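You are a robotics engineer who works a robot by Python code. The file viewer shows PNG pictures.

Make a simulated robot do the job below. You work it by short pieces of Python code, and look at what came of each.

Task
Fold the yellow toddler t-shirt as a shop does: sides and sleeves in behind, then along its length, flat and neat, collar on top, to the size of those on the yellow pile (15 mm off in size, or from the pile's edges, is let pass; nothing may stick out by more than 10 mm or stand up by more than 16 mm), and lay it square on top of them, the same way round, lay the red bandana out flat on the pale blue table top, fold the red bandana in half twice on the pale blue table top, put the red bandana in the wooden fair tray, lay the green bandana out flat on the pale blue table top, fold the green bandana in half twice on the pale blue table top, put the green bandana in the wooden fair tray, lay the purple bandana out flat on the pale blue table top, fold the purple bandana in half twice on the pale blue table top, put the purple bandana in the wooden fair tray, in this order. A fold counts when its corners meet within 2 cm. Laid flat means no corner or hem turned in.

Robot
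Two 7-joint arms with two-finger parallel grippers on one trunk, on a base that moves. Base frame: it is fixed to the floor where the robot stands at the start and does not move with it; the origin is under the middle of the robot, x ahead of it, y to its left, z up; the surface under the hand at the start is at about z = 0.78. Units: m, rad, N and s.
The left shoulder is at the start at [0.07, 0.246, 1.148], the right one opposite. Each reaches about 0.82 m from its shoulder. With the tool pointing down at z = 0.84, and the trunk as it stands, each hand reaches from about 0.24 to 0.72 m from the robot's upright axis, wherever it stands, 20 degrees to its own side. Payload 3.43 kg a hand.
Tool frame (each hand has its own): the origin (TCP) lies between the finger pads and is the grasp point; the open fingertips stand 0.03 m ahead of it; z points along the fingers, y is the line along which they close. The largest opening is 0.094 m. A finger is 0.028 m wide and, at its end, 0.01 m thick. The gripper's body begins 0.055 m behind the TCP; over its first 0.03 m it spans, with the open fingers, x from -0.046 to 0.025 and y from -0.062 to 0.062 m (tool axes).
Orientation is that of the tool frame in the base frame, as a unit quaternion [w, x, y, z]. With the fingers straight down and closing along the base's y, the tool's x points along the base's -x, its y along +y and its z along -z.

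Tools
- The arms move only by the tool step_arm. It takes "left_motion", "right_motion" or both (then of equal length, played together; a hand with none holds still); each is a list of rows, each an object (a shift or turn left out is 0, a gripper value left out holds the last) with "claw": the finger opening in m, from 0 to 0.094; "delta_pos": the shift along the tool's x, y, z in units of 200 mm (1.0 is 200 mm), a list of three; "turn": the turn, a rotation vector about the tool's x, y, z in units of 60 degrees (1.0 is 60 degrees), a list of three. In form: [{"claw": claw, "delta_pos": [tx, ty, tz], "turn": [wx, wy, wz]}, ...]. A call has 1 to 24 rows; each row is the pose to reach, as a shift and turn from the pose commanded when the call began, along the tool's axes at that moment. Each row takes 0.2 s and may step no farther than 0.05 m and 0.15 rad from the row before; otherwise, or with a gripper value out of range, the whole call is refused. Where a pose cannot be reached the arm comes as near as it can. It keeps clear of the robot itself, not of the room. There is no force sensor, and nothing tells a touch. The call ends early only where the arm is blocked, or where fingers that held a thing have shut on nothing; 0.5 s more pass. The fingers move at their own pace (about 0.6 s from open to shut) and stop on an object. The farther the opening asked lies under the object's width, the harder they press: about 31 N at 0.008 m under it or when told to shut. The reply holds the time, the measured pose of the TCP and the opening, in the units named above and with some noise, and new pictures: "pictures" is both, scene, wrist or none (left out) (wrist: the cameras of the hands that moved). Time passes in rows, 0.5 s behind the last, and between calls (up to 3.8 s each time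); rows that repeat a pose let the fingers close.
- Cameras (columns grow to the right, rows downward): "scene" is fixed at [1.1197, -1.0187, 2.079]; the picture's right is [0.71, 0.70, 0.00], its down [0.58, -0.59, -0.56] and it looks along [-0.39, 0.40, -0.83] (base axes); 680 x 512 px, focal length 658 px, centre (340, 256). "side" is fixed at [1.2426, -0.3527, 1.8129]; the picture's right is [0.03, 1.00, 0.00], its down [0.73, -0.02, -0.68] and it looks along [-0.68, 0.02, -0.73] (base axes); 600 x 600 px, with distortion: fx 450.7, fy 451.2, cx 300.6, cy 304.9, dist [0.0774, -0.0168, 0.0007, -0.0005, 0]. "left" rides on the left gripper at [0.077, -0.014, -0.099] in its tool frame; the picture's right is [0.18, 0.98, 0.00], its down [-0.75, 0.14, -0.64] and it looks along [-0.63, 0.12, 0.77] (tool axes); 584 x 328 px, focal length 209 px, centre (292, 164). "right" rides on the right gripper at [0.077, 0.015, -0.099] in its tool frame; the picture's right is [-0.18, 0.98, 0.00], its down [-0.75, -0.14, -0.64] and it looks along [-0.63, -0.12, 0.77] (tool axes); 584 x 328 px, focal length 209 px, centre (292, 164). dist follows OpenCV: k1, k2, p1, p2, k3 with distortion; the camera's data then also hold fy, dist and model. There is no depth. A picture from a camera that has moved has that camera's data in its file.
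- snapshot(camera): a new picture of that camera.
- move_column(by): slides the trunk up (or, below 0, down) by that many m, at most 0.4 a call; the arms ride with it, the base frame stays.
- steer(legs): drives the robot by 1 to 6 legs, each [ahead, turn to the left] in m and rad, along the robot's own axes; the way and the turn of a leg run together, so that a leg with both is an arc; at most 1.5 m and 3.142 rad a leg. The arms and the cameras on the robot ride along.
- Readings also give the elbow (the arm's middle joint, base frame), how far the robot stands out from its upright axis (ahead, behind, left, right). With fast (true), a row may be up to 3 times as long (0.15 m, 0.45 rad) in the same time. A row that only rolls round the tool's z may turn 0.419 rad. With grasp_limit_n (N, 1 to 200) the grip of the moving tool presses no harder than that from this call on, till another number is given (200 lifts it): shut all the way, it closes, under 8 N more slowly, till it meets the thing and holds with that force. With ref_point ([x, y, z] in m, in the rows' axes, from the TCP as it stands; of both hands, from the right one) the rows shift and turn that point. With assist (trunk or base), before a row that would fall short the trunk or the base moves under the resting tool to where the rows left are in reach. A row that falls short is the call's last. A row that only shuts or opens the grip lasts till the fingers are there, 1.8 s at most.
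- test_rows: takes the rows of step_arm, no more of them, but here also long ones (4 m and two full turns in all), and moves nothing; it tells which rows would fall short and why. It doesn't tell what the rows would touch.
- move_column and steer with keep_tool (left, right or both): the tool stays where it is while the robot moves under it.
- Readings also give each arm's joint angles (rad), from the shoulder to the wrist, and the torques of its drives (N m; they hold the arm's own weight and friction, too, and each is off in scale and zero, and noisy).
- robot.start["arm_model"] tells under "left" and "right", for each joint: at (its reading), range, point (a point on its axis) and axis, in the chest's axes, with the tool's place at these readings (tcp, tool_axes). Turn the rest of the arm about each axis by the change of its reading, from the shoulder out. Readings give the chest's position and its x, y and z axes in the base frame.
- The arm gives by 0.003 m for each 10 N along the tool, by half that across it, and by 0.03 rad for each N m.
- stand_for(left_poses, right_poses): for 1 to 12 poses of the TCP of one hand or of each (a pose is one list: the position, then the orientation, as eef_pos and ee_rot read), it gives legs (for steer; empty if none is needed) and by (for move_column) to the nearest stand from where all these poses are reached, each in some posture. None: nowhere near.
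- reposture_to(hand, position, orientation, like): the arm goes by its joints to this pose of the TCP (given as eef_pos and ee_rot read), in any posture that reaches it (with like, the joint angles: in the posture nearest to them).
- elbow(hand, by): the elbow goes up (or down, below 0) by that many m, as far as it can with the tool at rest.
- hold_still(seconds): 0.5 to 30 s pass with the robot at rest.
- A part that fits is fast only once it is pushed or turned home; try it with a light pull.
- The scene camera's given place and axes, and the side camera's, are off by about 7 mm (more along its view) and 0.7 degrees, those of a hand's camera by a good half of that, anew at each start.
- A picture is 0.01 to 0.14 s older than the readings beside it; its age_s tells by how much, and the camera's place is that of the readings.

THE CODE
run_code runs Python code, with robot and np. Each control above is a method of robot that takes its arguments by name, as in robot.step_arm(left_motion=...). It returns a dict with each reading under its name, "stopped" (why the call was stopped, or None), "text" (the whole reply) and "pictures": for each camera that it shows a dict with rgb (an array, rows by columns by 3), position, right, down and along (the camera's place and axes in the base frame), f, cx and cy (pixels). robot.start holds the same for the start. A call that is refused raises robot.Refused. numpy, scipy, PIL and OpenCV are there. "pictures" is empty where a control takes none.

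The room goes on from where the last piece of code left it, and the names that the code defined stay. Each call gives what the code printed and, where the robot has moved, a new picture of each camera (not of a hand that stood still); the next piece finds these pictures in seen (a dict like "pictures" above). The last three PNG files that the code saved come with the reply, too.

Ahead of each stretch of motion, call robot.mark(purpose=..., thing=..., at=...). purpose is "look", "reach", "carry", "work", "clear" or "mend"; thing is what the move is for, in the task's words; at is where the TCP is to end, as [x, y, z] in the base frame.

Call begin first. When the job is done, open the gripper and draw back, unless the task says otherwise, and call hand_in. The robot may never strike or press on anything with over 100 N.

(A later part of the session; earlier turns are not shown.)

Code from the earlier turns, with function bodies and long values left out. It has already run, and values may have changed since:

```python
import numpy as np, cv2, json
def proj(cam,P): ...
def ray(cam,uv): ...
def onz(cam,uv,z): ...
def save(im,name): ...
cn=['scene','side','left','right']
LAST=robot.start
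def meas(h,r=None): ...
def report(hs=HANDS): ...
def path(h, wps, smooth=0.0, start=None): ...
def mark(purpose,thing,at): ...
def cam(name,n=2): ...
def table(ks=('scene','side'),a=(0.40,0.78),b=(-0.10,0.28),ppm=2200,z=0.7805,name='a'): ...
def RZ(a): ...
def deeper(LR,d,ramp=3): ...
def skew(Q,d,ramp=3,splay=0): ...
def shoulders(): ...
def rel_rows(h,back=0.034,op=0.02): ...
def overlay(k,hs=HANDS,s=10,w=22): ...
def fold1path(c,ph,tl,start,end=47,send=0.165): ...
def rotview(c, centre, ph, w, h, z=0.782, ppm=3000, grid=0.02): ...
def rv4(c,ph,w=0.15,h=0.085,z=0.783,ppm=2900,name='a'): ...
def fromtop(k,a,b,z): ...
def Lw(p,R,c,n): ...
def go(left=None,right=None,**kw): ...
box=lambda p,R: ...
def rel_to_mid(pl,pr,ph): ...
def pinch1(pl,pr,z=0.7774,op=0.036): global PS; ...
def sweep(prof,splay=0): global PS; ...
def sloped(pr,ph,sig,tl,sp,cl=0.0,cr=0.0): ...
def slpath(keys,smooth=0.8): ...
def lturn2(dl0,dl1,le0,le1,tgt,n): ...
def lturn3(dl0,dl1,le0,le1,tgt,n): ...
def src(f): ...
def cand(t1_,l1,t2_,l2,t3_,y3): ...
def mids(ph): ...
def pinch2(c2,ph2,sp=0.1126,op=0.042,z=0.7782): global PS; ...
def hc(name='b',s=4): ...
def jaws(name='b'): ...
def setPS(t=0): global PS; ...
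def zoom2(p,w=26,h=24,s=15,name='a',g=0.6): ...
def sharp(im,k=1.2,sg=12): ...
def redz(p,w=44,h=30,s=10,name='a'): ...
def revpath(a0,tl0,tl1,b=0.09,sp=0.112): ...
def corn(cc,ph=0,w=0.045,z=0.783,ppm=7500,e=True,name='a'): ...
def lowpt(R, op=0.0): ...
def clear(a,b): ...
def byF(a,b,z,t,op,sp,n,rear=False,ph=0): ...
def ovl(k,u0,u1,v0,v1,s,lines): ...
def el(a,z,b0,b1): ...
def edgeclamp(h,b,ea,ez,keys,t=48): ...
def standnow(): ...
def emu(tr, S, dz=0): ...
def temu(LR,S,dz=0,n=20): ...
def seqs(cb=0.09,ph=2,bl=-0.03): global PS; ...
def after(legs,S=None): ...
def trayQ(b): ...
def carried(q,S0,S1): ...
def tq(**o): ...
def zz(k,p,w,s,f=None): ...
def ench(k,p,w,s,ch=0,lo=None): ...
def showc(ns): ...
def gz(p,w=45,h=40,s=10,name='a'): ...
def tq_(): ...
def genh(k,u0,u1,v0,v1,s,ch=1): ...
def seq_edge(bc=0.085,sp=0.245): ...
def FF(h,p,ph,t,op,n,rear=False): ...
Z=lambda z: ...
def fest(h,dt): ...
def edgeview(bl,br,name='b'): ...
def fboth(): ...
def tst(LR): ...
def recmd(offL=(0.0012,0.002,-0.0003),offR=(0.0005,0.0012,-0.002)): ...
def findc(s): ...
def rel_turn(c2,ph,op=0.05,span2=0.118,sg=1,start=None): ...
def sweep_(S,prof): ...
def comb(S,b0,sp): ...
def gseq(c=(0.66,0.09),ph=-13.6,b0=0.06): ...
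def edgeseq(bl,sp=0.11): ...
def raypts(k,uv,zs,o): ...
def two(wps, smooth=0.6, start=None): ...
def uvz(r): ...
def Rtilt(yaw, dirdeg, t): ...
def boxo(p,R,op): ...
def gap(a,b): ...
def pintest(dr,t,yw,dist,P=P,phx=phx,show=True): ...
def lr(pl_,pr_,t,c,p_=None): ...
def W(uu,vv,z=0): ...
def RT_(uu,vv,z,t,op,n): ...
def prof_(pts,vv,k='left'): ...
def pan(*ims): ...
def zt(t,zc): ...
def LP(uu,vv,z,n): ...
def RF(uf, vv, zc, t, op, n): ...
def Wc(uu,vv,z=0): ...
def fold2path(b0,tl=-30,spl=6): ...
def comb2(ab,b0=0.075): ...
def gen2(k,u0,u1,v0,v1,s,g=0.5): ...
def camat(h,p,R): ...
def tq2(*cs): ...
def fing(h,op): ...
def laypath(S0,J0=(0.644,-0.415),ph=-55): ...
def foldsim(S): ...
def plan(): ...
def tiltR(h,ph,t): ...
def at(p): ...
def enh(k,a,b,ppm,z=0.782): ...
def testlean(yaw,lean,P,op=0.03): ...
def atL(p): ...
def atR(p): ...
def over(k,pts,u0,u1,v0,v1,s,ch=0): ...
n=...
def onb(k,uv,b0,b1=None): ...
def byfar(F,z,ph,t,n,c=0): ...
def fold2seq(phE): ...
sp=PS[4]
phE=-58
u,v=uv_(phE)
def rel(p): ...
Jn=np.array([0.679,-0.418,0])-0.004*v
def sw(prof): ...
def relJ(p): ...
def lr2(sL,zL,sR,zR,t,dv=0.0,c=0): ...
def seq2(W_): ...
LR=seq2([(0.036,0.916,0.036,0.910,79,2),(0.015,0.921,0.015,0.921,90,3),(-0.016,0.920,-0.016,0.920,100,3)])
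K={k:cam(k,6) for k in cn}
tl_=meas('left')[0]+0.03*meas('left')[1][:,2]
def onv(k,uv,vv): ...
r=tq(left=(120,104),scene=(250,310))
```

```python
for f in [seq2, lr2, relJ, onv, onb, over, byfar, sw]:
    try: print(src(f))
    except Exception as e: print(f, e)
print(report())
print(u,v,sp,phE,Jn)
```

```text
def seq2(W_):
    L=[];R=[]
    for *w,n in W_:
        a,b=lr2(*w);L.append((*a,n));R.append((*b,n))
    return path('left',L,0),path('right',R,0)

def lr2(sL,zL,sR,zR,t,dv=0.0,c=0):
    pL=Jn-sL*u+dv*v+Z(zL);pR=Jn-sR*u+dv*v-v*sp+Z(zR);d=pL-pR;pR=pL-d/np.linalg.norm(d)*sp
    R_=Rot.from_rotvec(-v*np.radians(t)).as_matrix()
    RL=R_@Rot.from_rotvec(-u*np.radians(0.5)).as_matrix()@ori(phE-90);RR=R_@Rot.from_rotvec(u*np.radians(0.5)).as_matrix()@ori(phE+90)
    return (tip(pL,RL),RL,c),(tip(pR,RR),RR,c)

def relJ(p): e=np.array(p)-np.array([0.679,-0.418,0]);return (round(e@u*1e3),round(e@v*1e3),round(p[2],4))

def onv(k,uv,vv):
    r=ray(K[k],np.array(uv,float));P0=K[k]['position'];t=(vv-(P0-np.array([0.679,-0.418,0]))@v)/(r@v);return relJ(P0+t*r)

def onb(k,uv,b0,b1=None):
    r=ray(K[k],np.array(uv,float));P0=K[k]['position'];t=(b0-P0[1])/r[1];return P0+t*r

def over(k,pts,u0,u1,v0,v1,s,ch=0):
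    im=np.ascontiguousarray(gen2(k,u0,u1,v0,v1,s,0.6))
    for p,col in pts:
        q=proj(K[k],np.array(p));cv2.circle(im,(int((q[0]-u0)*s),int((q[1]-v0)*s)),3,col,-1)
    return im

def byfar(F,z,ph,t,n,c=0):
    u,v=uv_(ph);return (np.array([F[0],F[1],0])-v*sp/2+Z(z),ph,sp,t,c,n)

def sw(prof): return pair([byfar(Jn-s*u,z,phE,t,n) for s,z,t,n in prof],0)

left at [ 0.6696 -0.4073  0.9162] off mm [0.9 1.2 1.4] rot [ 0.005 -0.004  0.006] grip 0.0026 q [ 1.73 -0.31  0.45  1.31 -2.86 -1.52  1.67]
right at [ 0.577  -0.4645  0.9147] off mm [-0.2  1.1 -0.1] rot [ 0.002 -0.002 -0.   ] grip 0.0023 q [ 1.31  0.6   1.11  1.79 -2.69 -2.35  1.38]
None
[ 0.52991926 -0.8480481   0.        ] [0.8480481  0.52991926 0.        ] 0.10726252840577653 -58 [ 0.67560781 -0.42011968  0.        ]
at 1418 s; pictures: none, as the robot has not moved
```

```python
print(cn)
K={k:cam(k,n) for k in cn} if False else None
print(src(cam)); print(src(genh)); print(src(gen2)); print(src(pan)); print(src(tq)); print(src(save)); print(src(gz)); print(src(table))
```

```text
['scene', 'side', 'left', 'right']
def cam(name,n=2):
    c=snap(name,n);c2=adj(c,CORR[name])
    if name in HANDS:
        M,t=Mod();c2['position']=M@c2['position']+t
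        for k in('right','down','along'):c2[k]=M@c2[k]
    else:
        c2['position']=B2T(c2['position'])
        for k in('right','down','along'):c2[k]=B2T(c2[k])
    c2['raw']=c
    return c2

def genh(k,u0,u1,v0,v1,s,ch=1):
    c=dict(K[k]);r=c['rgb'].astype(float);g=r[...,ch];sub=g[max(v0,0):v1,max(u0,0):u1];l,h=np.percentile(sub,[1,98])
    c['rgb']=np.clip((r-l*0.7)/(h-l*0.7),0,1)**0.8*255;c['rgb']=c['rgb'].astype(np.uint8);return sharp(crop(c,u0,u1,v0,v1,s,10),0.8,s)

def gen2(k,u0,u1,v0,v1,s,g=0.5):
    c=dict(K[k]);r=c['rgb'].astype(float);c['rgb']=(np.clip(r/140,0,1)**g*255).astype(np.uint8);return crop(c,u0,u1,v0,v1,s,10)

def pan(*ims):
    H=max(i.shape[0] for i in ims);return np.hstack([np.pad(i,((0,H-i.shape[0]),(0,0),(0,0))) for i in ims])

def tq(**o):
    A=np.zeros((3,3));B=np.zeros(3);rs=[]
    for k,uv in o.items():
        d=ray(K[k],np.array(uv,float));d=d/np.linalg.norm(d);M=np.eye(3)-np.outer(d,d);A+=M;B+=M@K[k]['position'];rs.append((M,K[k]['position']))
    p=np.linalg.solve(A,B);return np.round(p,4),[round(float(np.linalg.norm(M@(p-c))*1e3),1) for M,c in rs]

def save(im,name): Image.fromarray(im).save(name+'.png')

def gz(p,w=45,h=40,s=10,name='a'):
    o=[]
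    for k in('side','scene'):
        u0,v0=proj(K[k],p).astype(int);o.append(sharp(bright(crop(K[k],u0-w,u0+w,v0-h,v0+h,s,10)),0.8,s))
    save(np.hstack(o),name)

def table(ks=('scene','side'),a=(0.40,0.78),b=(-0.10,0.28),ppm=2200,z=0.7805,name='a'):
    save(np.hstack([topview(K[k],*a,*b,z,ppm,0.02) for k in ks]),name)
at 1418 s; pictures: none, as the robot has not moved
```

```python
K={k:cam(k,4) for k in cn}
gz(np.array([0.64,-0.44,0.85]),w=70,h=60,s=6,name='a')
save(np.vstack([gen2('left',0,584,0,328,2,0.6),gen2('right',0,584,0,328,2,0.6)]),'b')
table(ks=('scene','side'),a=(0.45,0.97),b=(-0.62,-0.2),ppm=1700,z=0.79,name='c')
```

```text
at 1418 s; pictures: a.png, b.png, c.png
```

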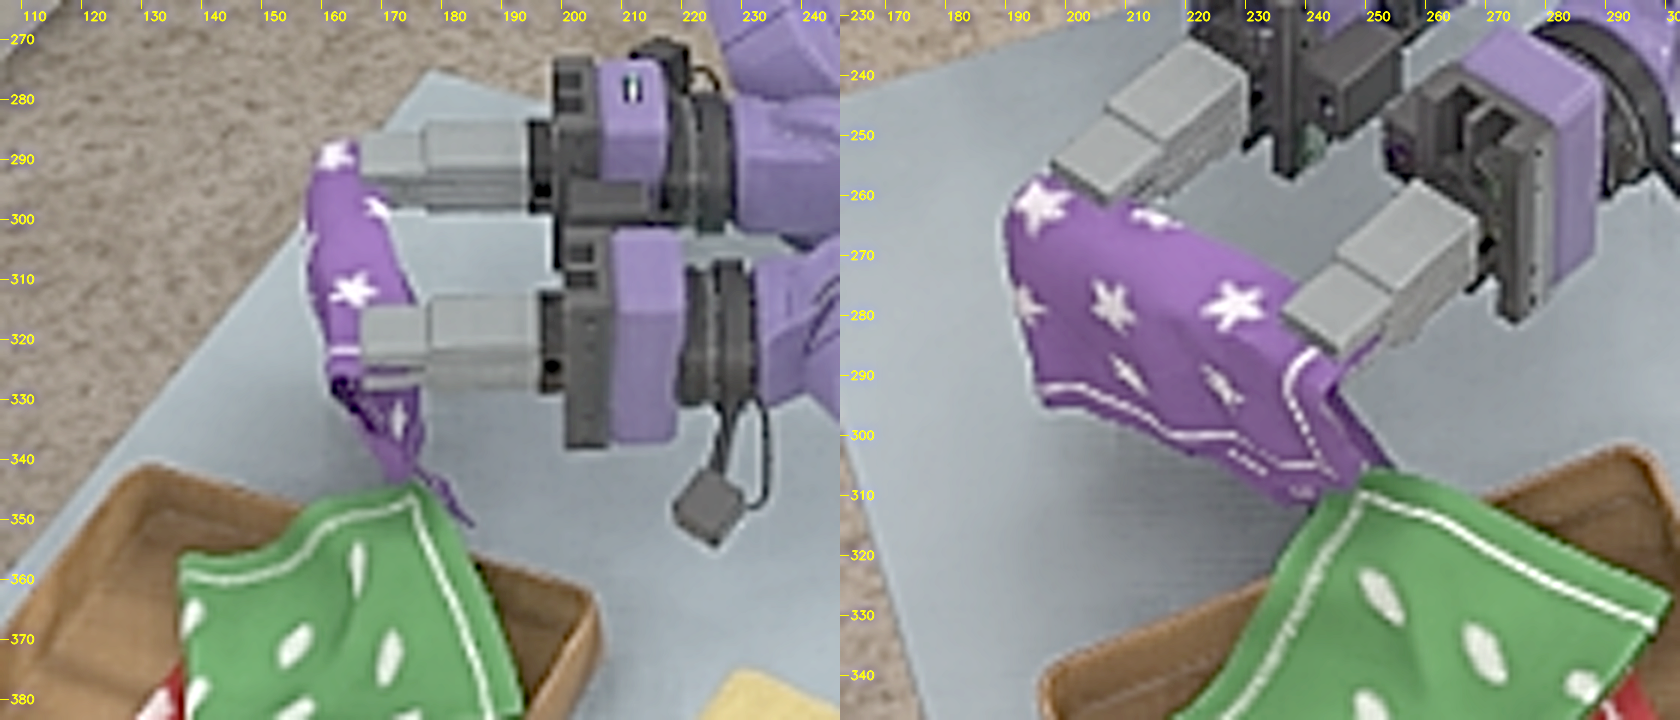

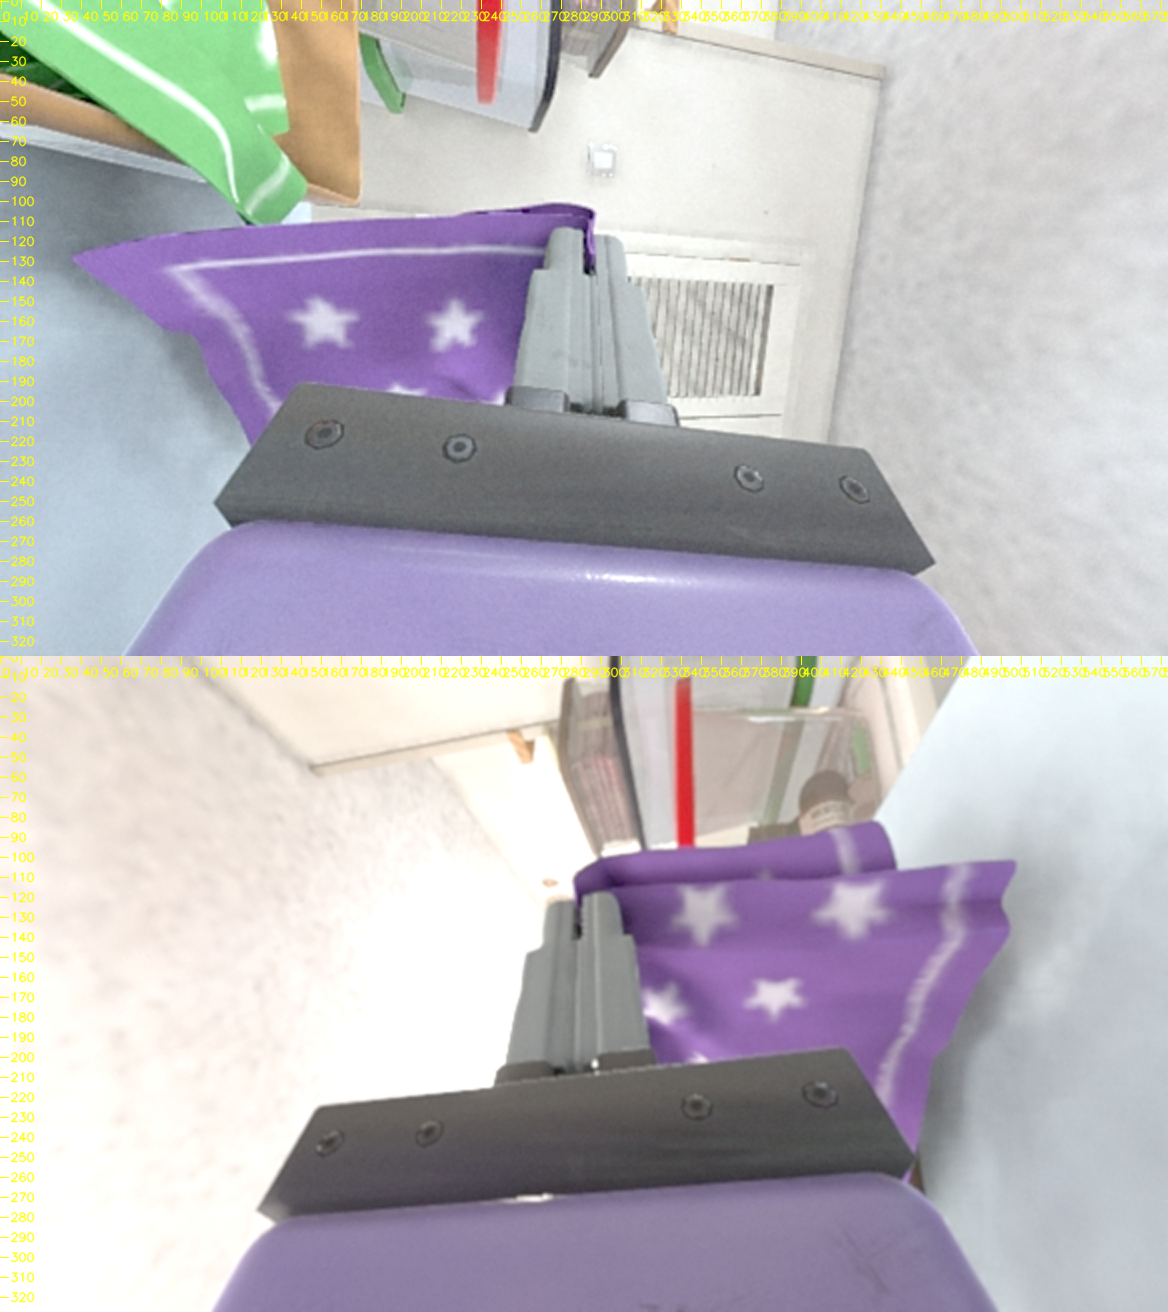

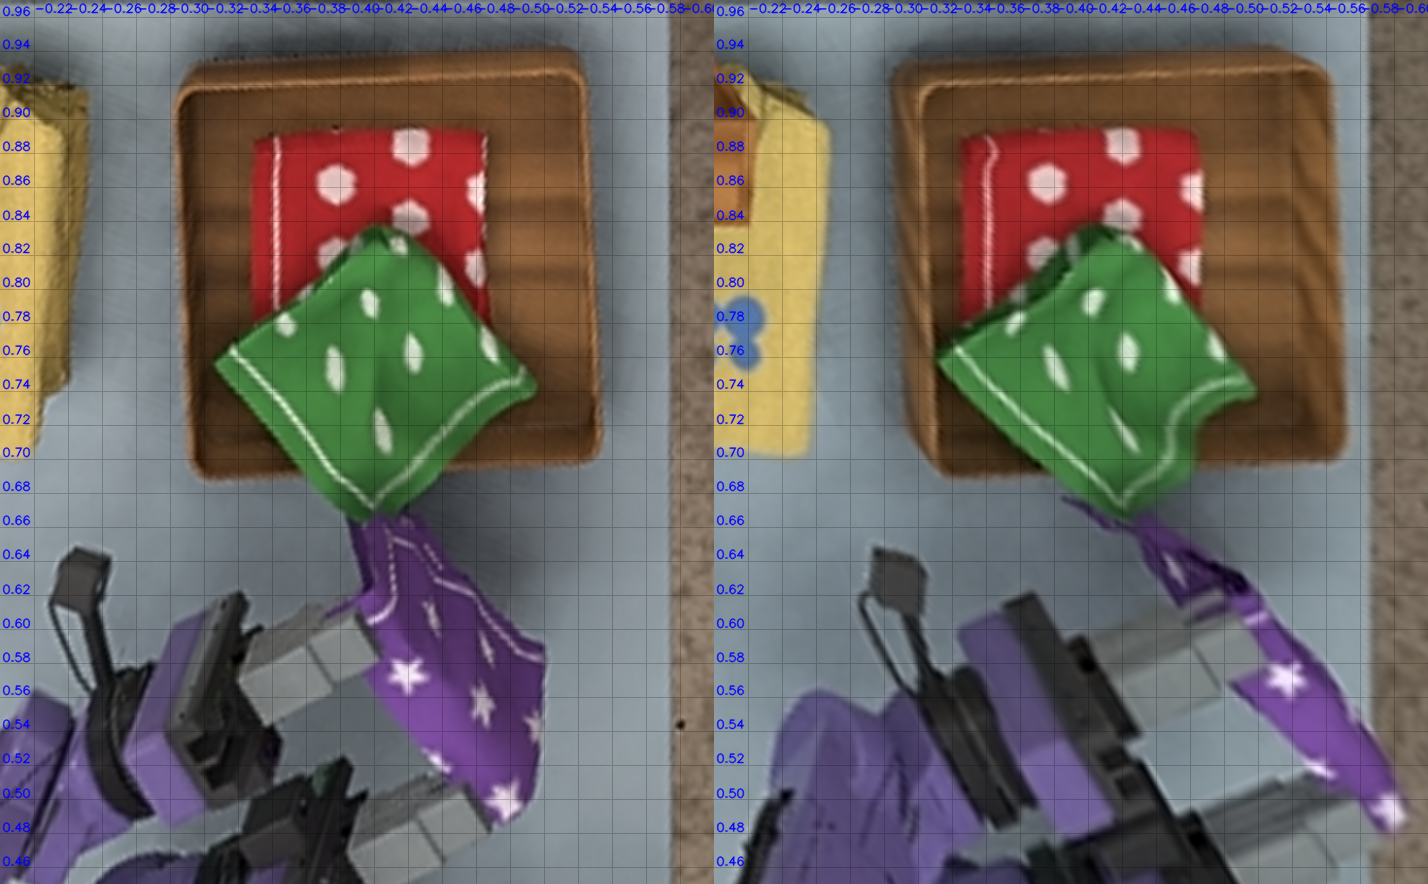

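```python
def seq3(W_,smooth=0):
    L=[];R=[]
    for s,z,t,dv,n in W_:
        a,b=lr2(s,z,s,z,t,dv);L.append((*a,n));R.append((*b,n))
    return path('left',L,smooth),path('right',R,smooth)
mark('work','purple bandana, second fold',Jn-0.012*u-0.02*v+Z(0.912))
LR=seq3([(0.012,0.912,100,-0.02,6)])
print(tst(LR))
go(*LR);print(report())
K={k:cam(k,4) for k in cn}
gz(np.array([0.64,-0.44,0.85]),w=60,h=50,s=7,name='a')
save(np.vstack([gen2('left',0,320,40,260,4,0.6),gen2('right',264,584,40,260,4,0.6)]),'b')
```

```text
every row is in reach
left at [ 0.638  -0.3949  0.9086] off mm [1.2 0.4 1.8] rot [ 0.005 -0.004  0.006] grip 0.0026 q [ 1.72 -0.3   0.5   1.41 -2.82 -1.63  1.66]
right at [ 0.5456 -0.4516  0.9067] off mm [ 0.2  0.9 -0.1] rot [ 0.002 -0.001 -0.002] grip 0.0023 q [ 1.31  0.63  1.04  1.88 -2.59 -2.52  1.53]
left at [ 0.638  -0.3949  0.9086] off mm [1.2 0.4 1.8] rot [ 0.005 -0.004  0.006] grip 0.0026 q [ 1.72 -0.3   0.5   1.41 -2.82 -1.63  1.66]
right at [ 0.5456 -0.4516  0.9067] off mm [ 0.2  0.9 -0.1] rot [ 0.002 -0.001 -0.002] grip 0.0023 q [ 1.31  0.63  1.04  1.88 -2.59 -2.52  1.53]
None
at 1420 s; pictures: scene, right, left, side, a.png, b.png
```

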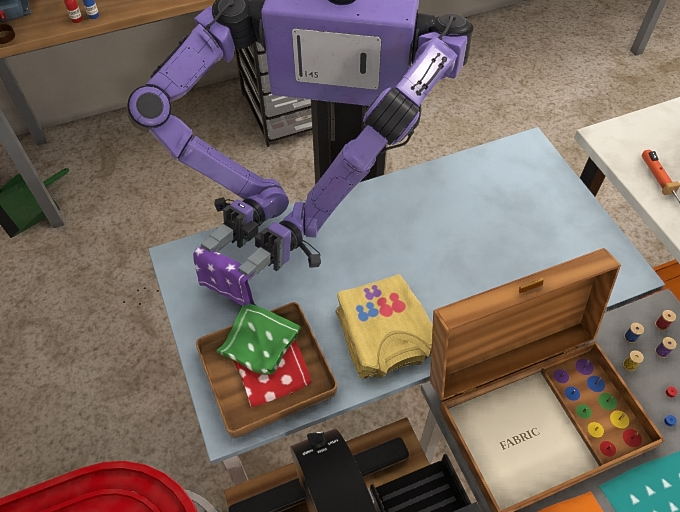

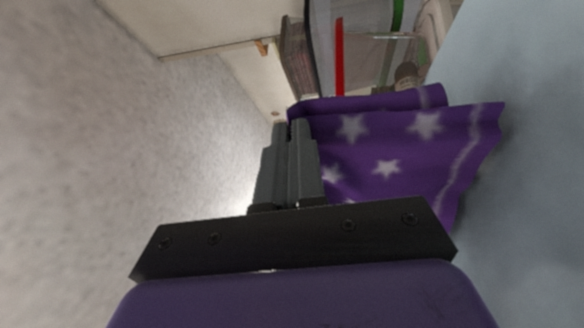

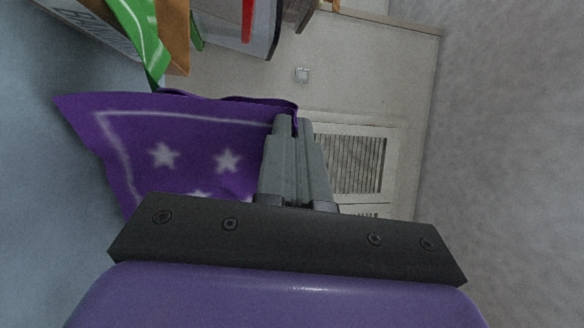

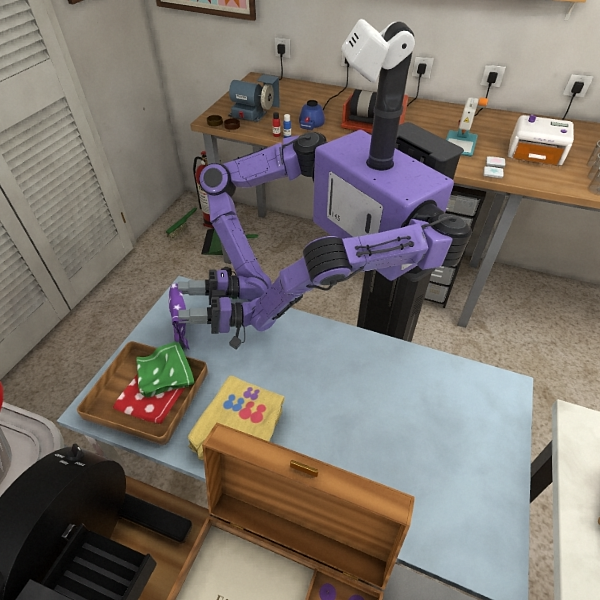

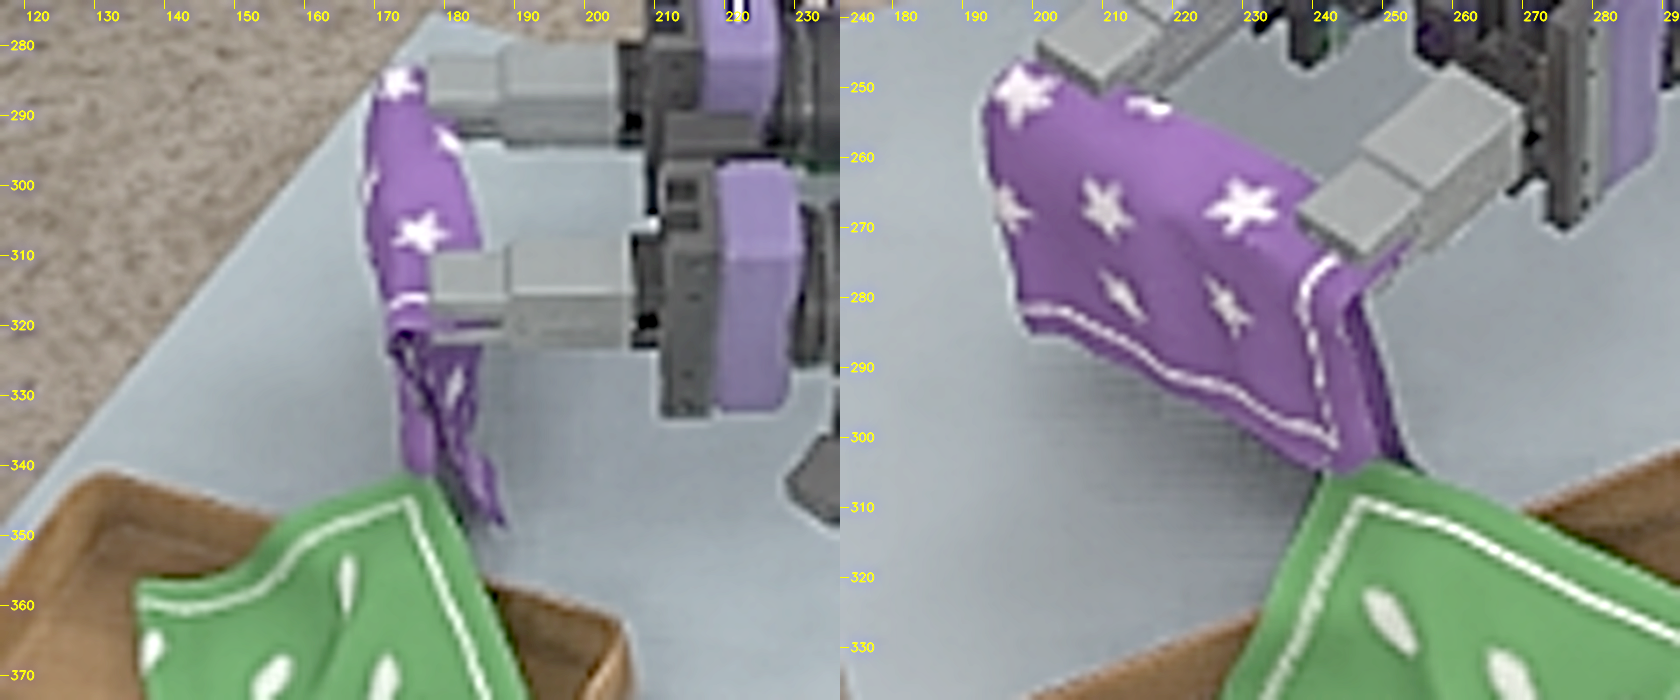

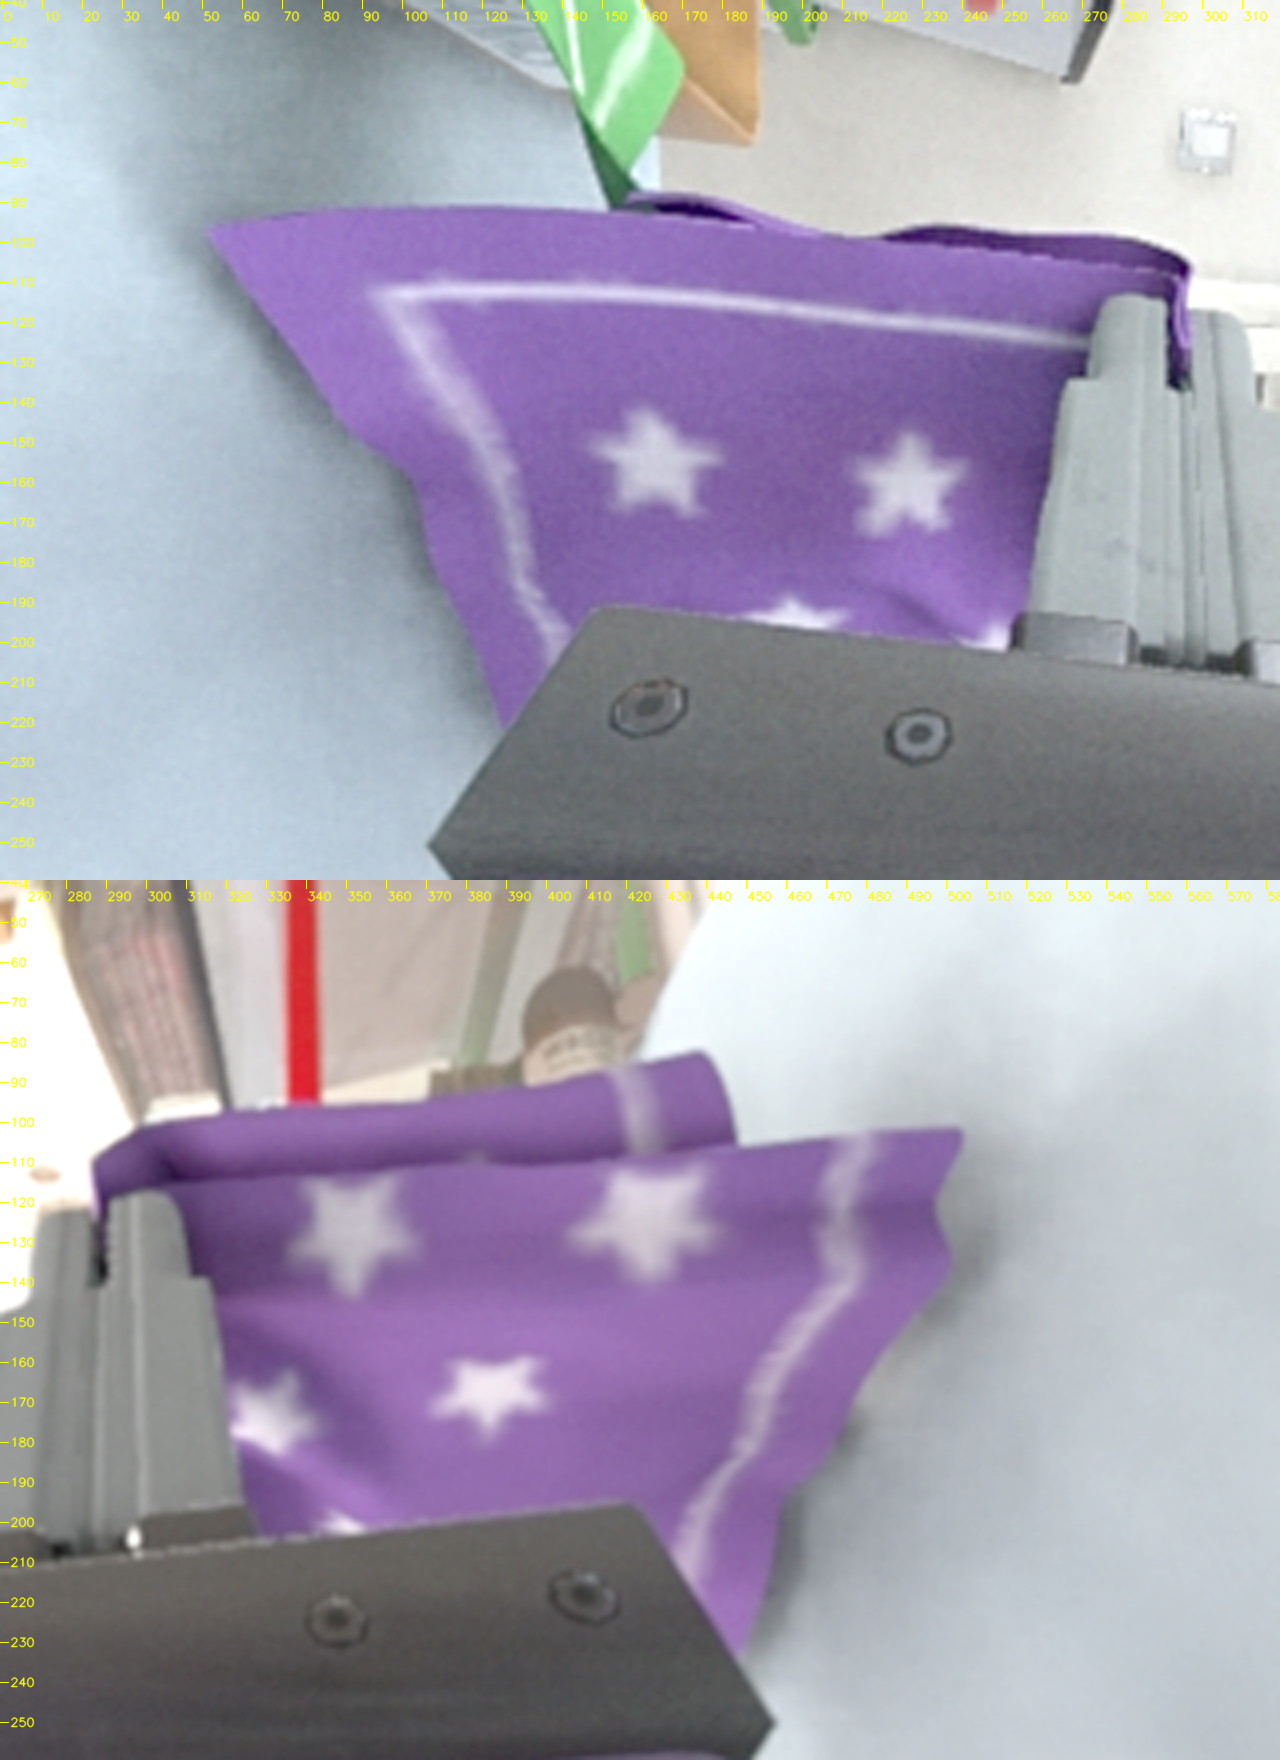

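```python
for nm,o in dict(Pb=dict(side=(188.5,349),left=(52,97)),line=dict(side=(184.5,340),left=(95,113)),J=dict(side=(177,341.5),scene=(246.5,303),left=(157,88))).items():
    p,e=tq(**o);print(nm,p,e,relJ(p))
for h in('left','right'):
    p,R=meas(h)[:2];print(h,relJ(p+0.03*R[:,2]))
# vertical plumb from far edge
p,R=meas('left')[:2];t=p+0.03*R[:,2]
for dz in(0,0.04,0.08,0.12): print(dz,proj(K['left'],t+0.012*v+0.006*u-Z(dz)).round(),proj(K['side'],t+0.012*v+0.006*u-Z(dz)).round())
save(pan(genh('side',160,205,305,360,20,0),genh('scene',225,270,265,320,20,0)),'a')
```

```text
Pb [ 0.6645 -0.4044  0.789 ] [1.0, 1.0] (-19, -5, 0.789)
line [ 0.655  -0.4195  0.8026] [4.6, 4.6] (-11, -21, 0.8026)
J [ 0.6763 -0.4235  0.8294] [1.9, 1.7, 0.3] (3, -5, 0.8294)
left (-12, -23, 0.9137)
right (-13, -131, 0.9119)
0 [291. 114.] [175. 319.]
0.04 [232. 109.] [178. 329.]
0.08 [163. 103.] [180. 338.]
0.12 [82. 96.] [183. 347.]
at 1420 s; pictures: a.png
```

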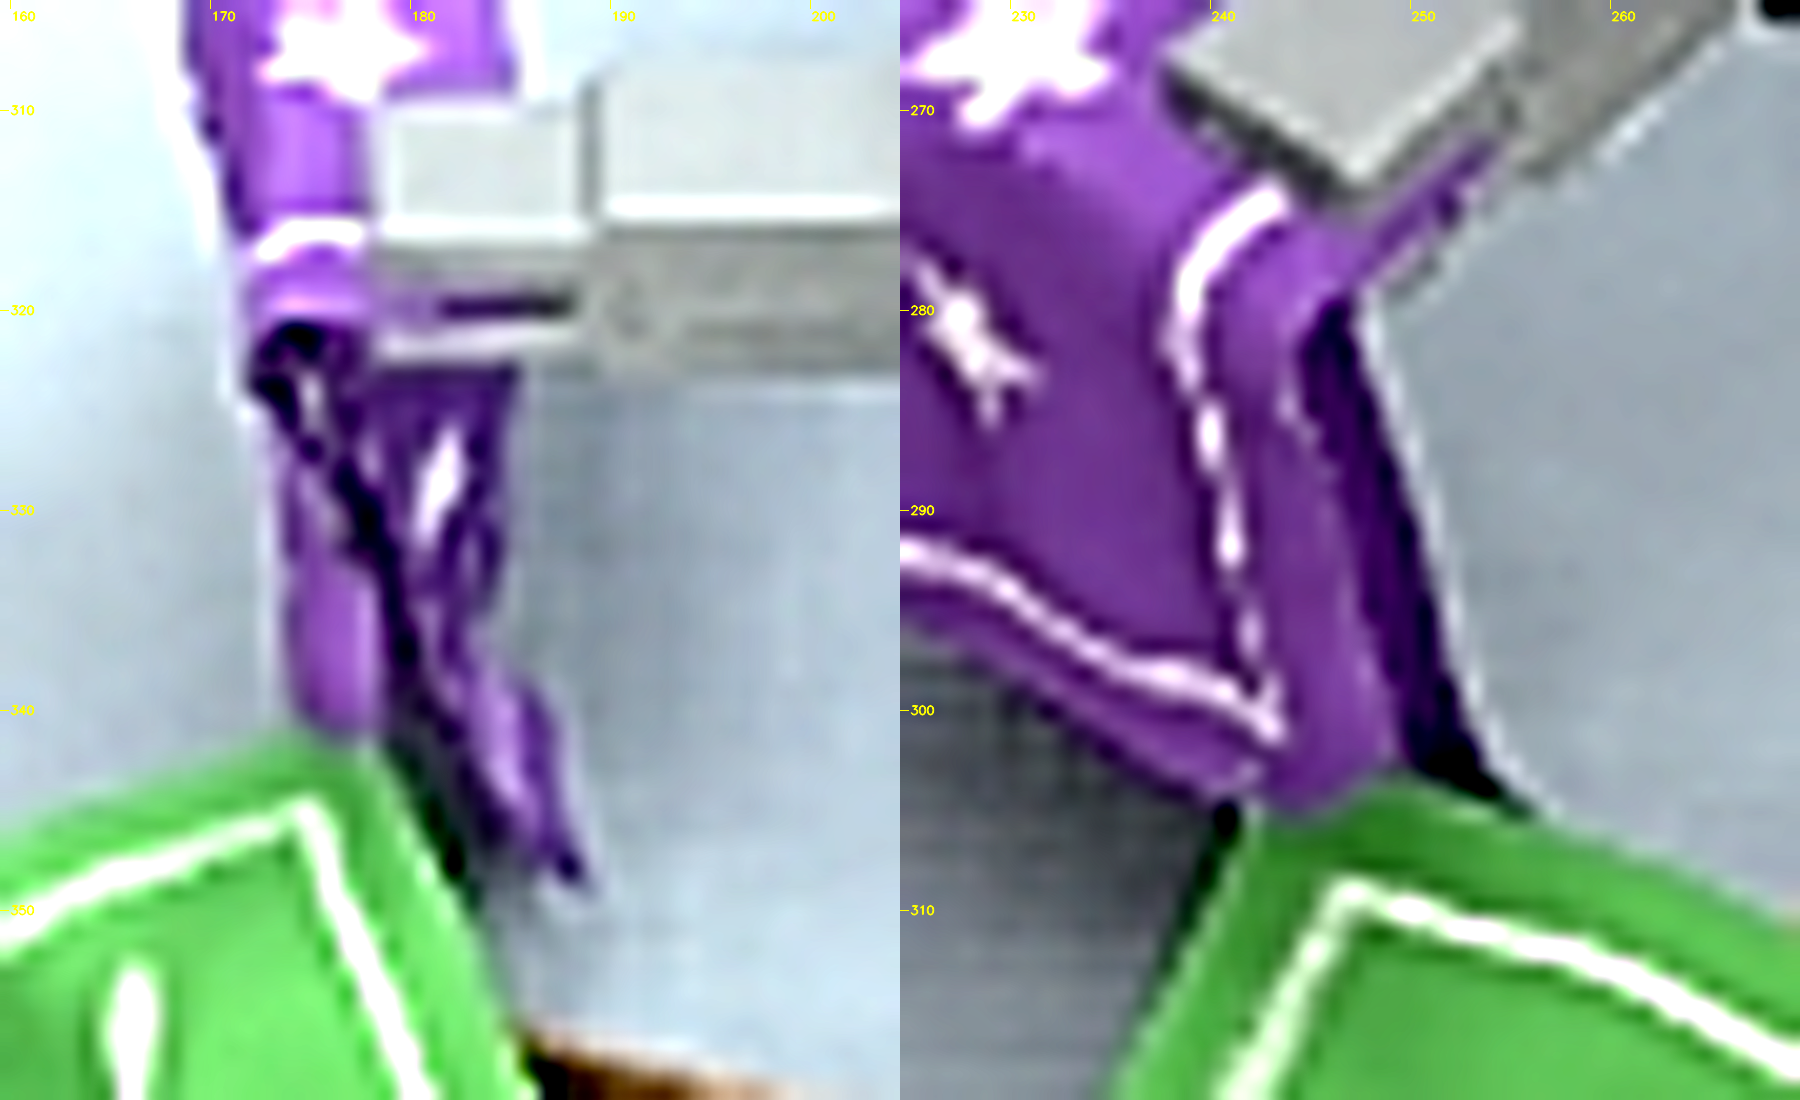

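```python
LR=seq3([(0.014,0.906,100,-0.02,1),(0.044,0.899,100,-0.02,2)])
print(tst(LR))
go(*LR)
K={k:cam(k,4) for k in cn}
save(pan(genh('side',160,215,300,360,16,0),genh('scene',205,275,255,320,12,0)),'a')
save(np.vstack([gen2('left',0,320,20,240,4,0.6),gen2('right',264,584,20,240,4,0.6)]),'b')
```

```text
every row is in reach
left at [ 0.6212 -0.3674  0.8952] off mm [1.3 0.8 1.4] rot [ 0.005 -0.004  0.006] grip 0.0026 q [ 1.7  -0.26  0.51  1.52 -2.8  -1.76  1.68]
right at [ 0.5295 -0.4248  0.8936] off mm [ 1.   0.5 -0.2] rot [ 0.002 -0.002 -0.   ] grip 0.0023 q [ 1.19  0.62  1.11  1.91 -2.58 -2.66  1.58]
at 1422 s; pictures: scene, right, left, side, a.png, b.png
```

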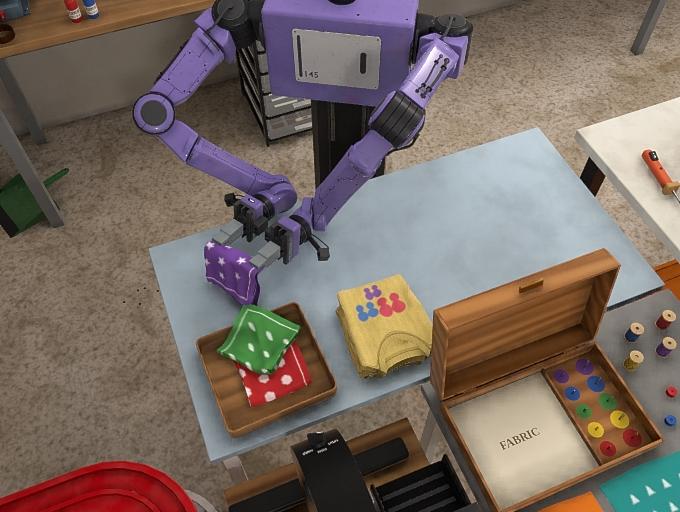

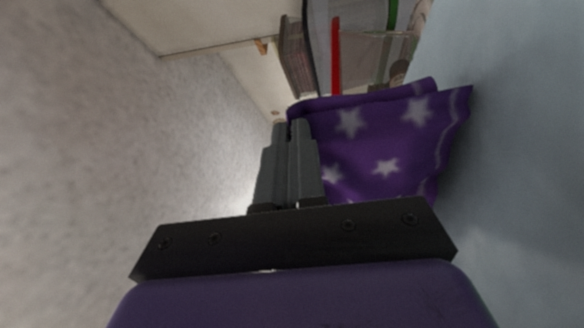

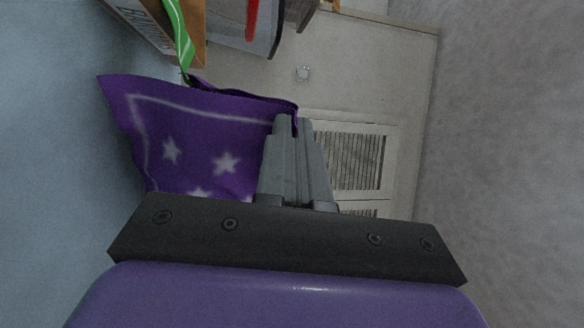

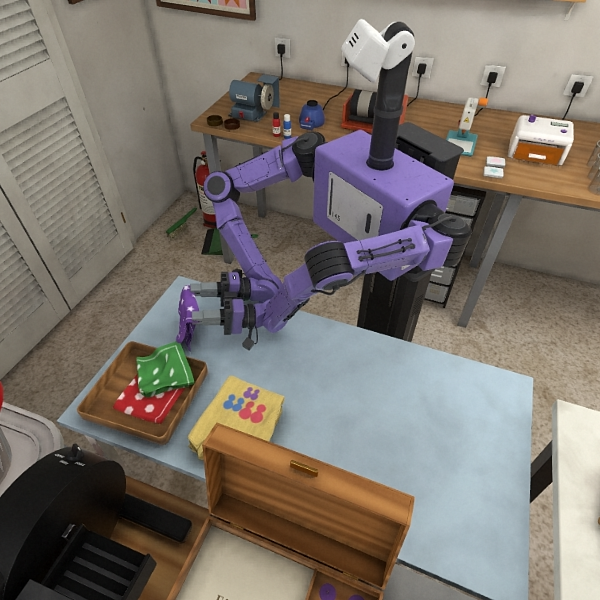

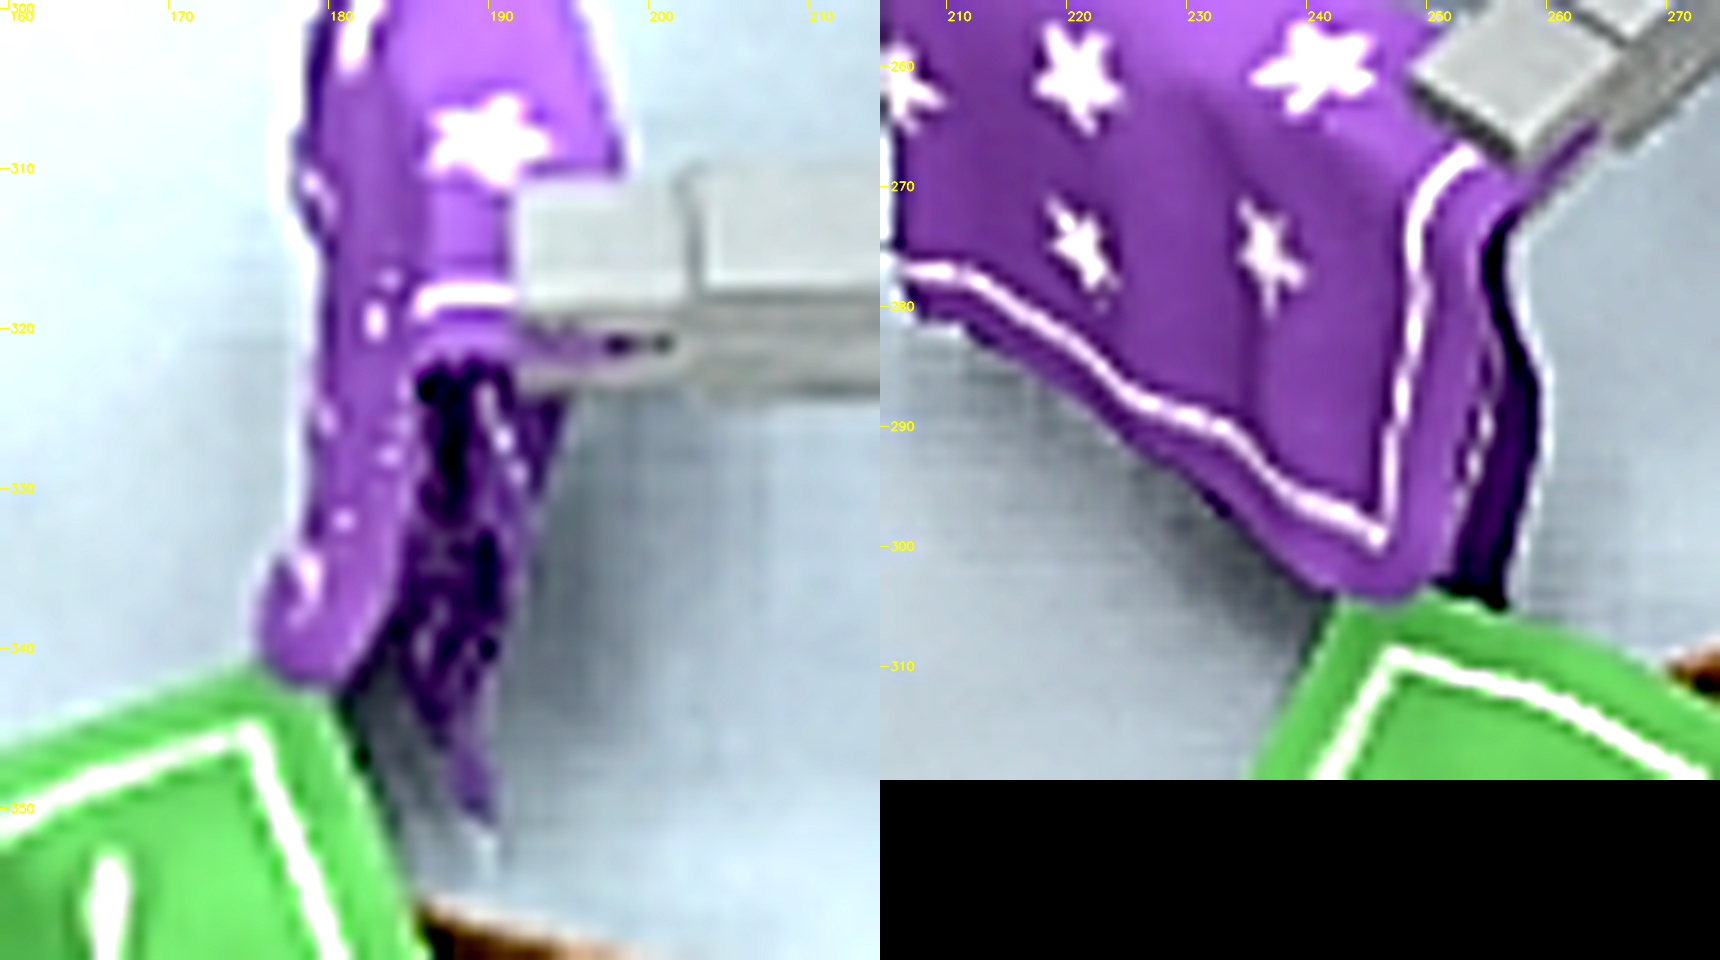

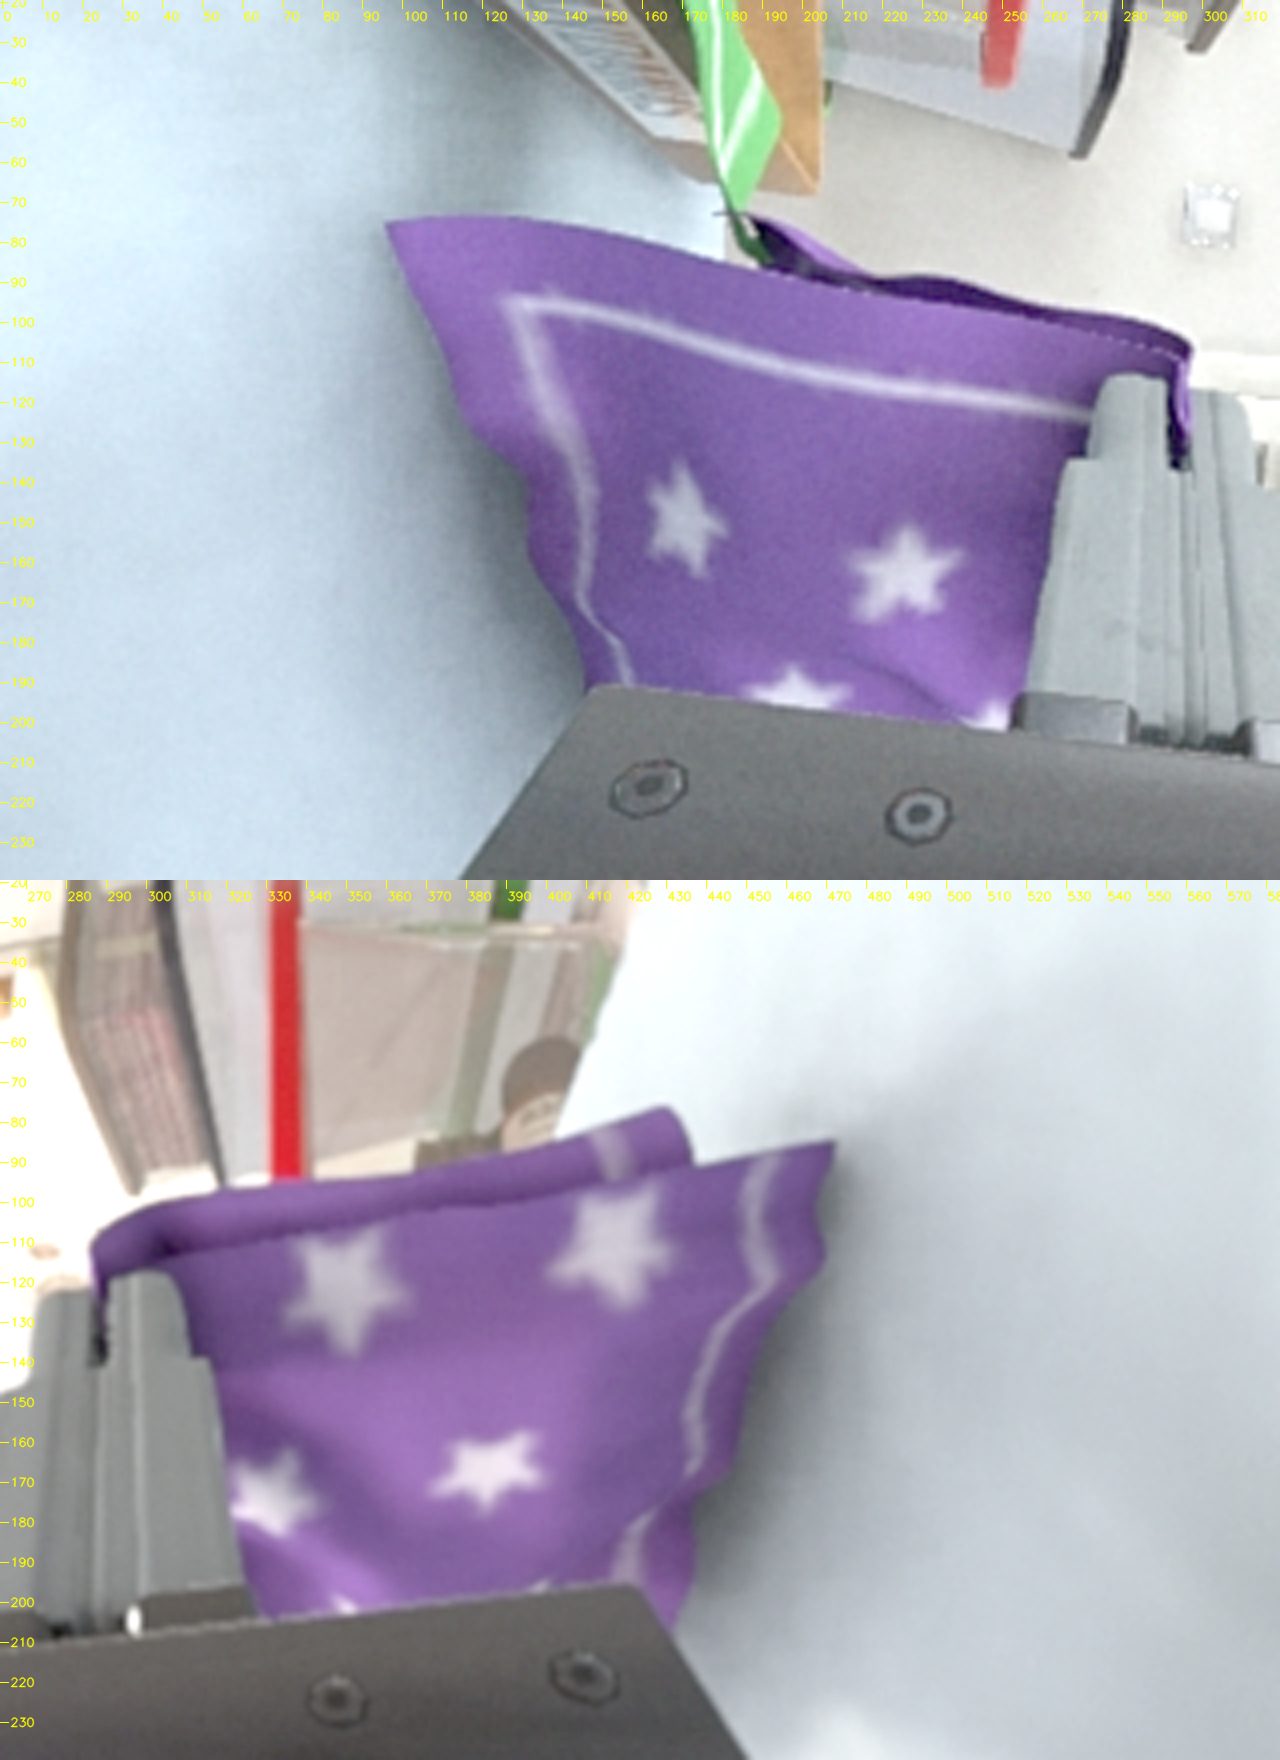

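```python
for nm,o in dict(Pb=dict(side=(190,351),left=(96,76)),J=dict(side=(179,342.5),scene=(246.5,304.5),left=(184,73))).items():
    p,e=tq(**o);print(nm,p,e,relJ(p))
for vv in(-2,-6,-10):
    print(vv,[onv('left',q,vv/1e3) for q in[(96,76),(110,74),(125,74),(150,78),(180,86),(220,95),(260,101),(295,108)]])
print([relJ(onz(K['right'],np.array(q,float),0.7815)) for q in[(472,85),(470,112),(451,130),(445,168),(437,195)]])
print([relJ(onz(K['left'],np.array(q,float),0.7815)) for q in[(96,76),(114,125),(131,140),(132,160),(145,188)]])
```

```text
Pb [ 0.6639 -0.4015  0.7813] [1.5, 1.5] (-22, -4, 0.7813)
J [ 0.6753 -0.4223  0.8245] [2.5, 1.7, 1.4] (2, -5, 0.8245)
-2 [(-30, -2, 0.7868), (-25, -2, 0.7915), (-22, -2, 0.7981), (-24, -2, 0.8121), (-31, -2, 0.8304), (-39, -2, 0.8543), (-42, -2, 0.8786), (-47, -2, 0.9006)]
-6 [(-20, -6, 0.7812), (-14, -6, 0.7862), (-12, -6, 0.7933), (-14, -6, 0.8082), (-22, -6, 0.8279), (-29, -6, 0.8534), (-33, -6, 0.8794), (-38, -6, 0.903)]
-10 [(-10, -10, 0.7756), (-4, -10, 0.7809), (-1, -10, 0.7885), (-4, -10, 0.8044), (-12, -10, 0.8253), (-20, -10, 0.8525), (-24, -10, 0.8803), (-30, -10, 0.9054)]
[(-19, -143, 0.7815), (-27, -129, 0.7815), (-13, -107, 0.7815), (-23, -77, 0.7815), (-27, -47, 0.7815)]
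[(-21, -6, 0.7815), (-22, -39, 0.7815), (-9, -60, 0.7815), (-18, -74, 0.7815), (-15, -111, 0.7815)]
at 1422 s; pictures: none, as the robot has not moved
```

```python
def seq4(W_,smooth=0):
    L=[];R=[]
    for sL,zL,sR,zR,t,dv,n in W_:
        a,b=lr2(sL,zL,sR,zR,t,dv);L.append((*a,n));R.append((*b,n))
    return path('left',L,smooth),path('right',R,smooth)
LR=seq4([(0.060,0.8955,0.060,0.891,98,-0.02,1)])
print(tst(LR))
go(*LR)
K={k:cam(k,4) for k in cn}
save(pan(genh('side',165,220,300,360,16,0),genh('scene',205,275,255,320,12,0)),'a')
save(np.vstack([gen2('left',0,320,20,240,4,0.6),gen2('right',264,584,20,240,4,0.6)]),'b')
```

```text
every row is in reach
left at [ 0.6114 -0.3538  0.893 ] off mm [0.  0.7 1.7] rot [-0.004 -0.003  0.005] grip 0.0026 q [ 1.72 -0.24  0.52  1.59 -2.79 -1.8   1.68]
right at [ 0.52   -0.411   0.8874] off mm [-0.   0.6  0.6] rot [ 0.001 -0.001 -0.002] grip 0.0023 q [ 1.14  0.63  1.14  1.94 -2.56 -2.7   1.58]
at 1423 s; pictures: scene, right, left, side, a.png, b.png
```

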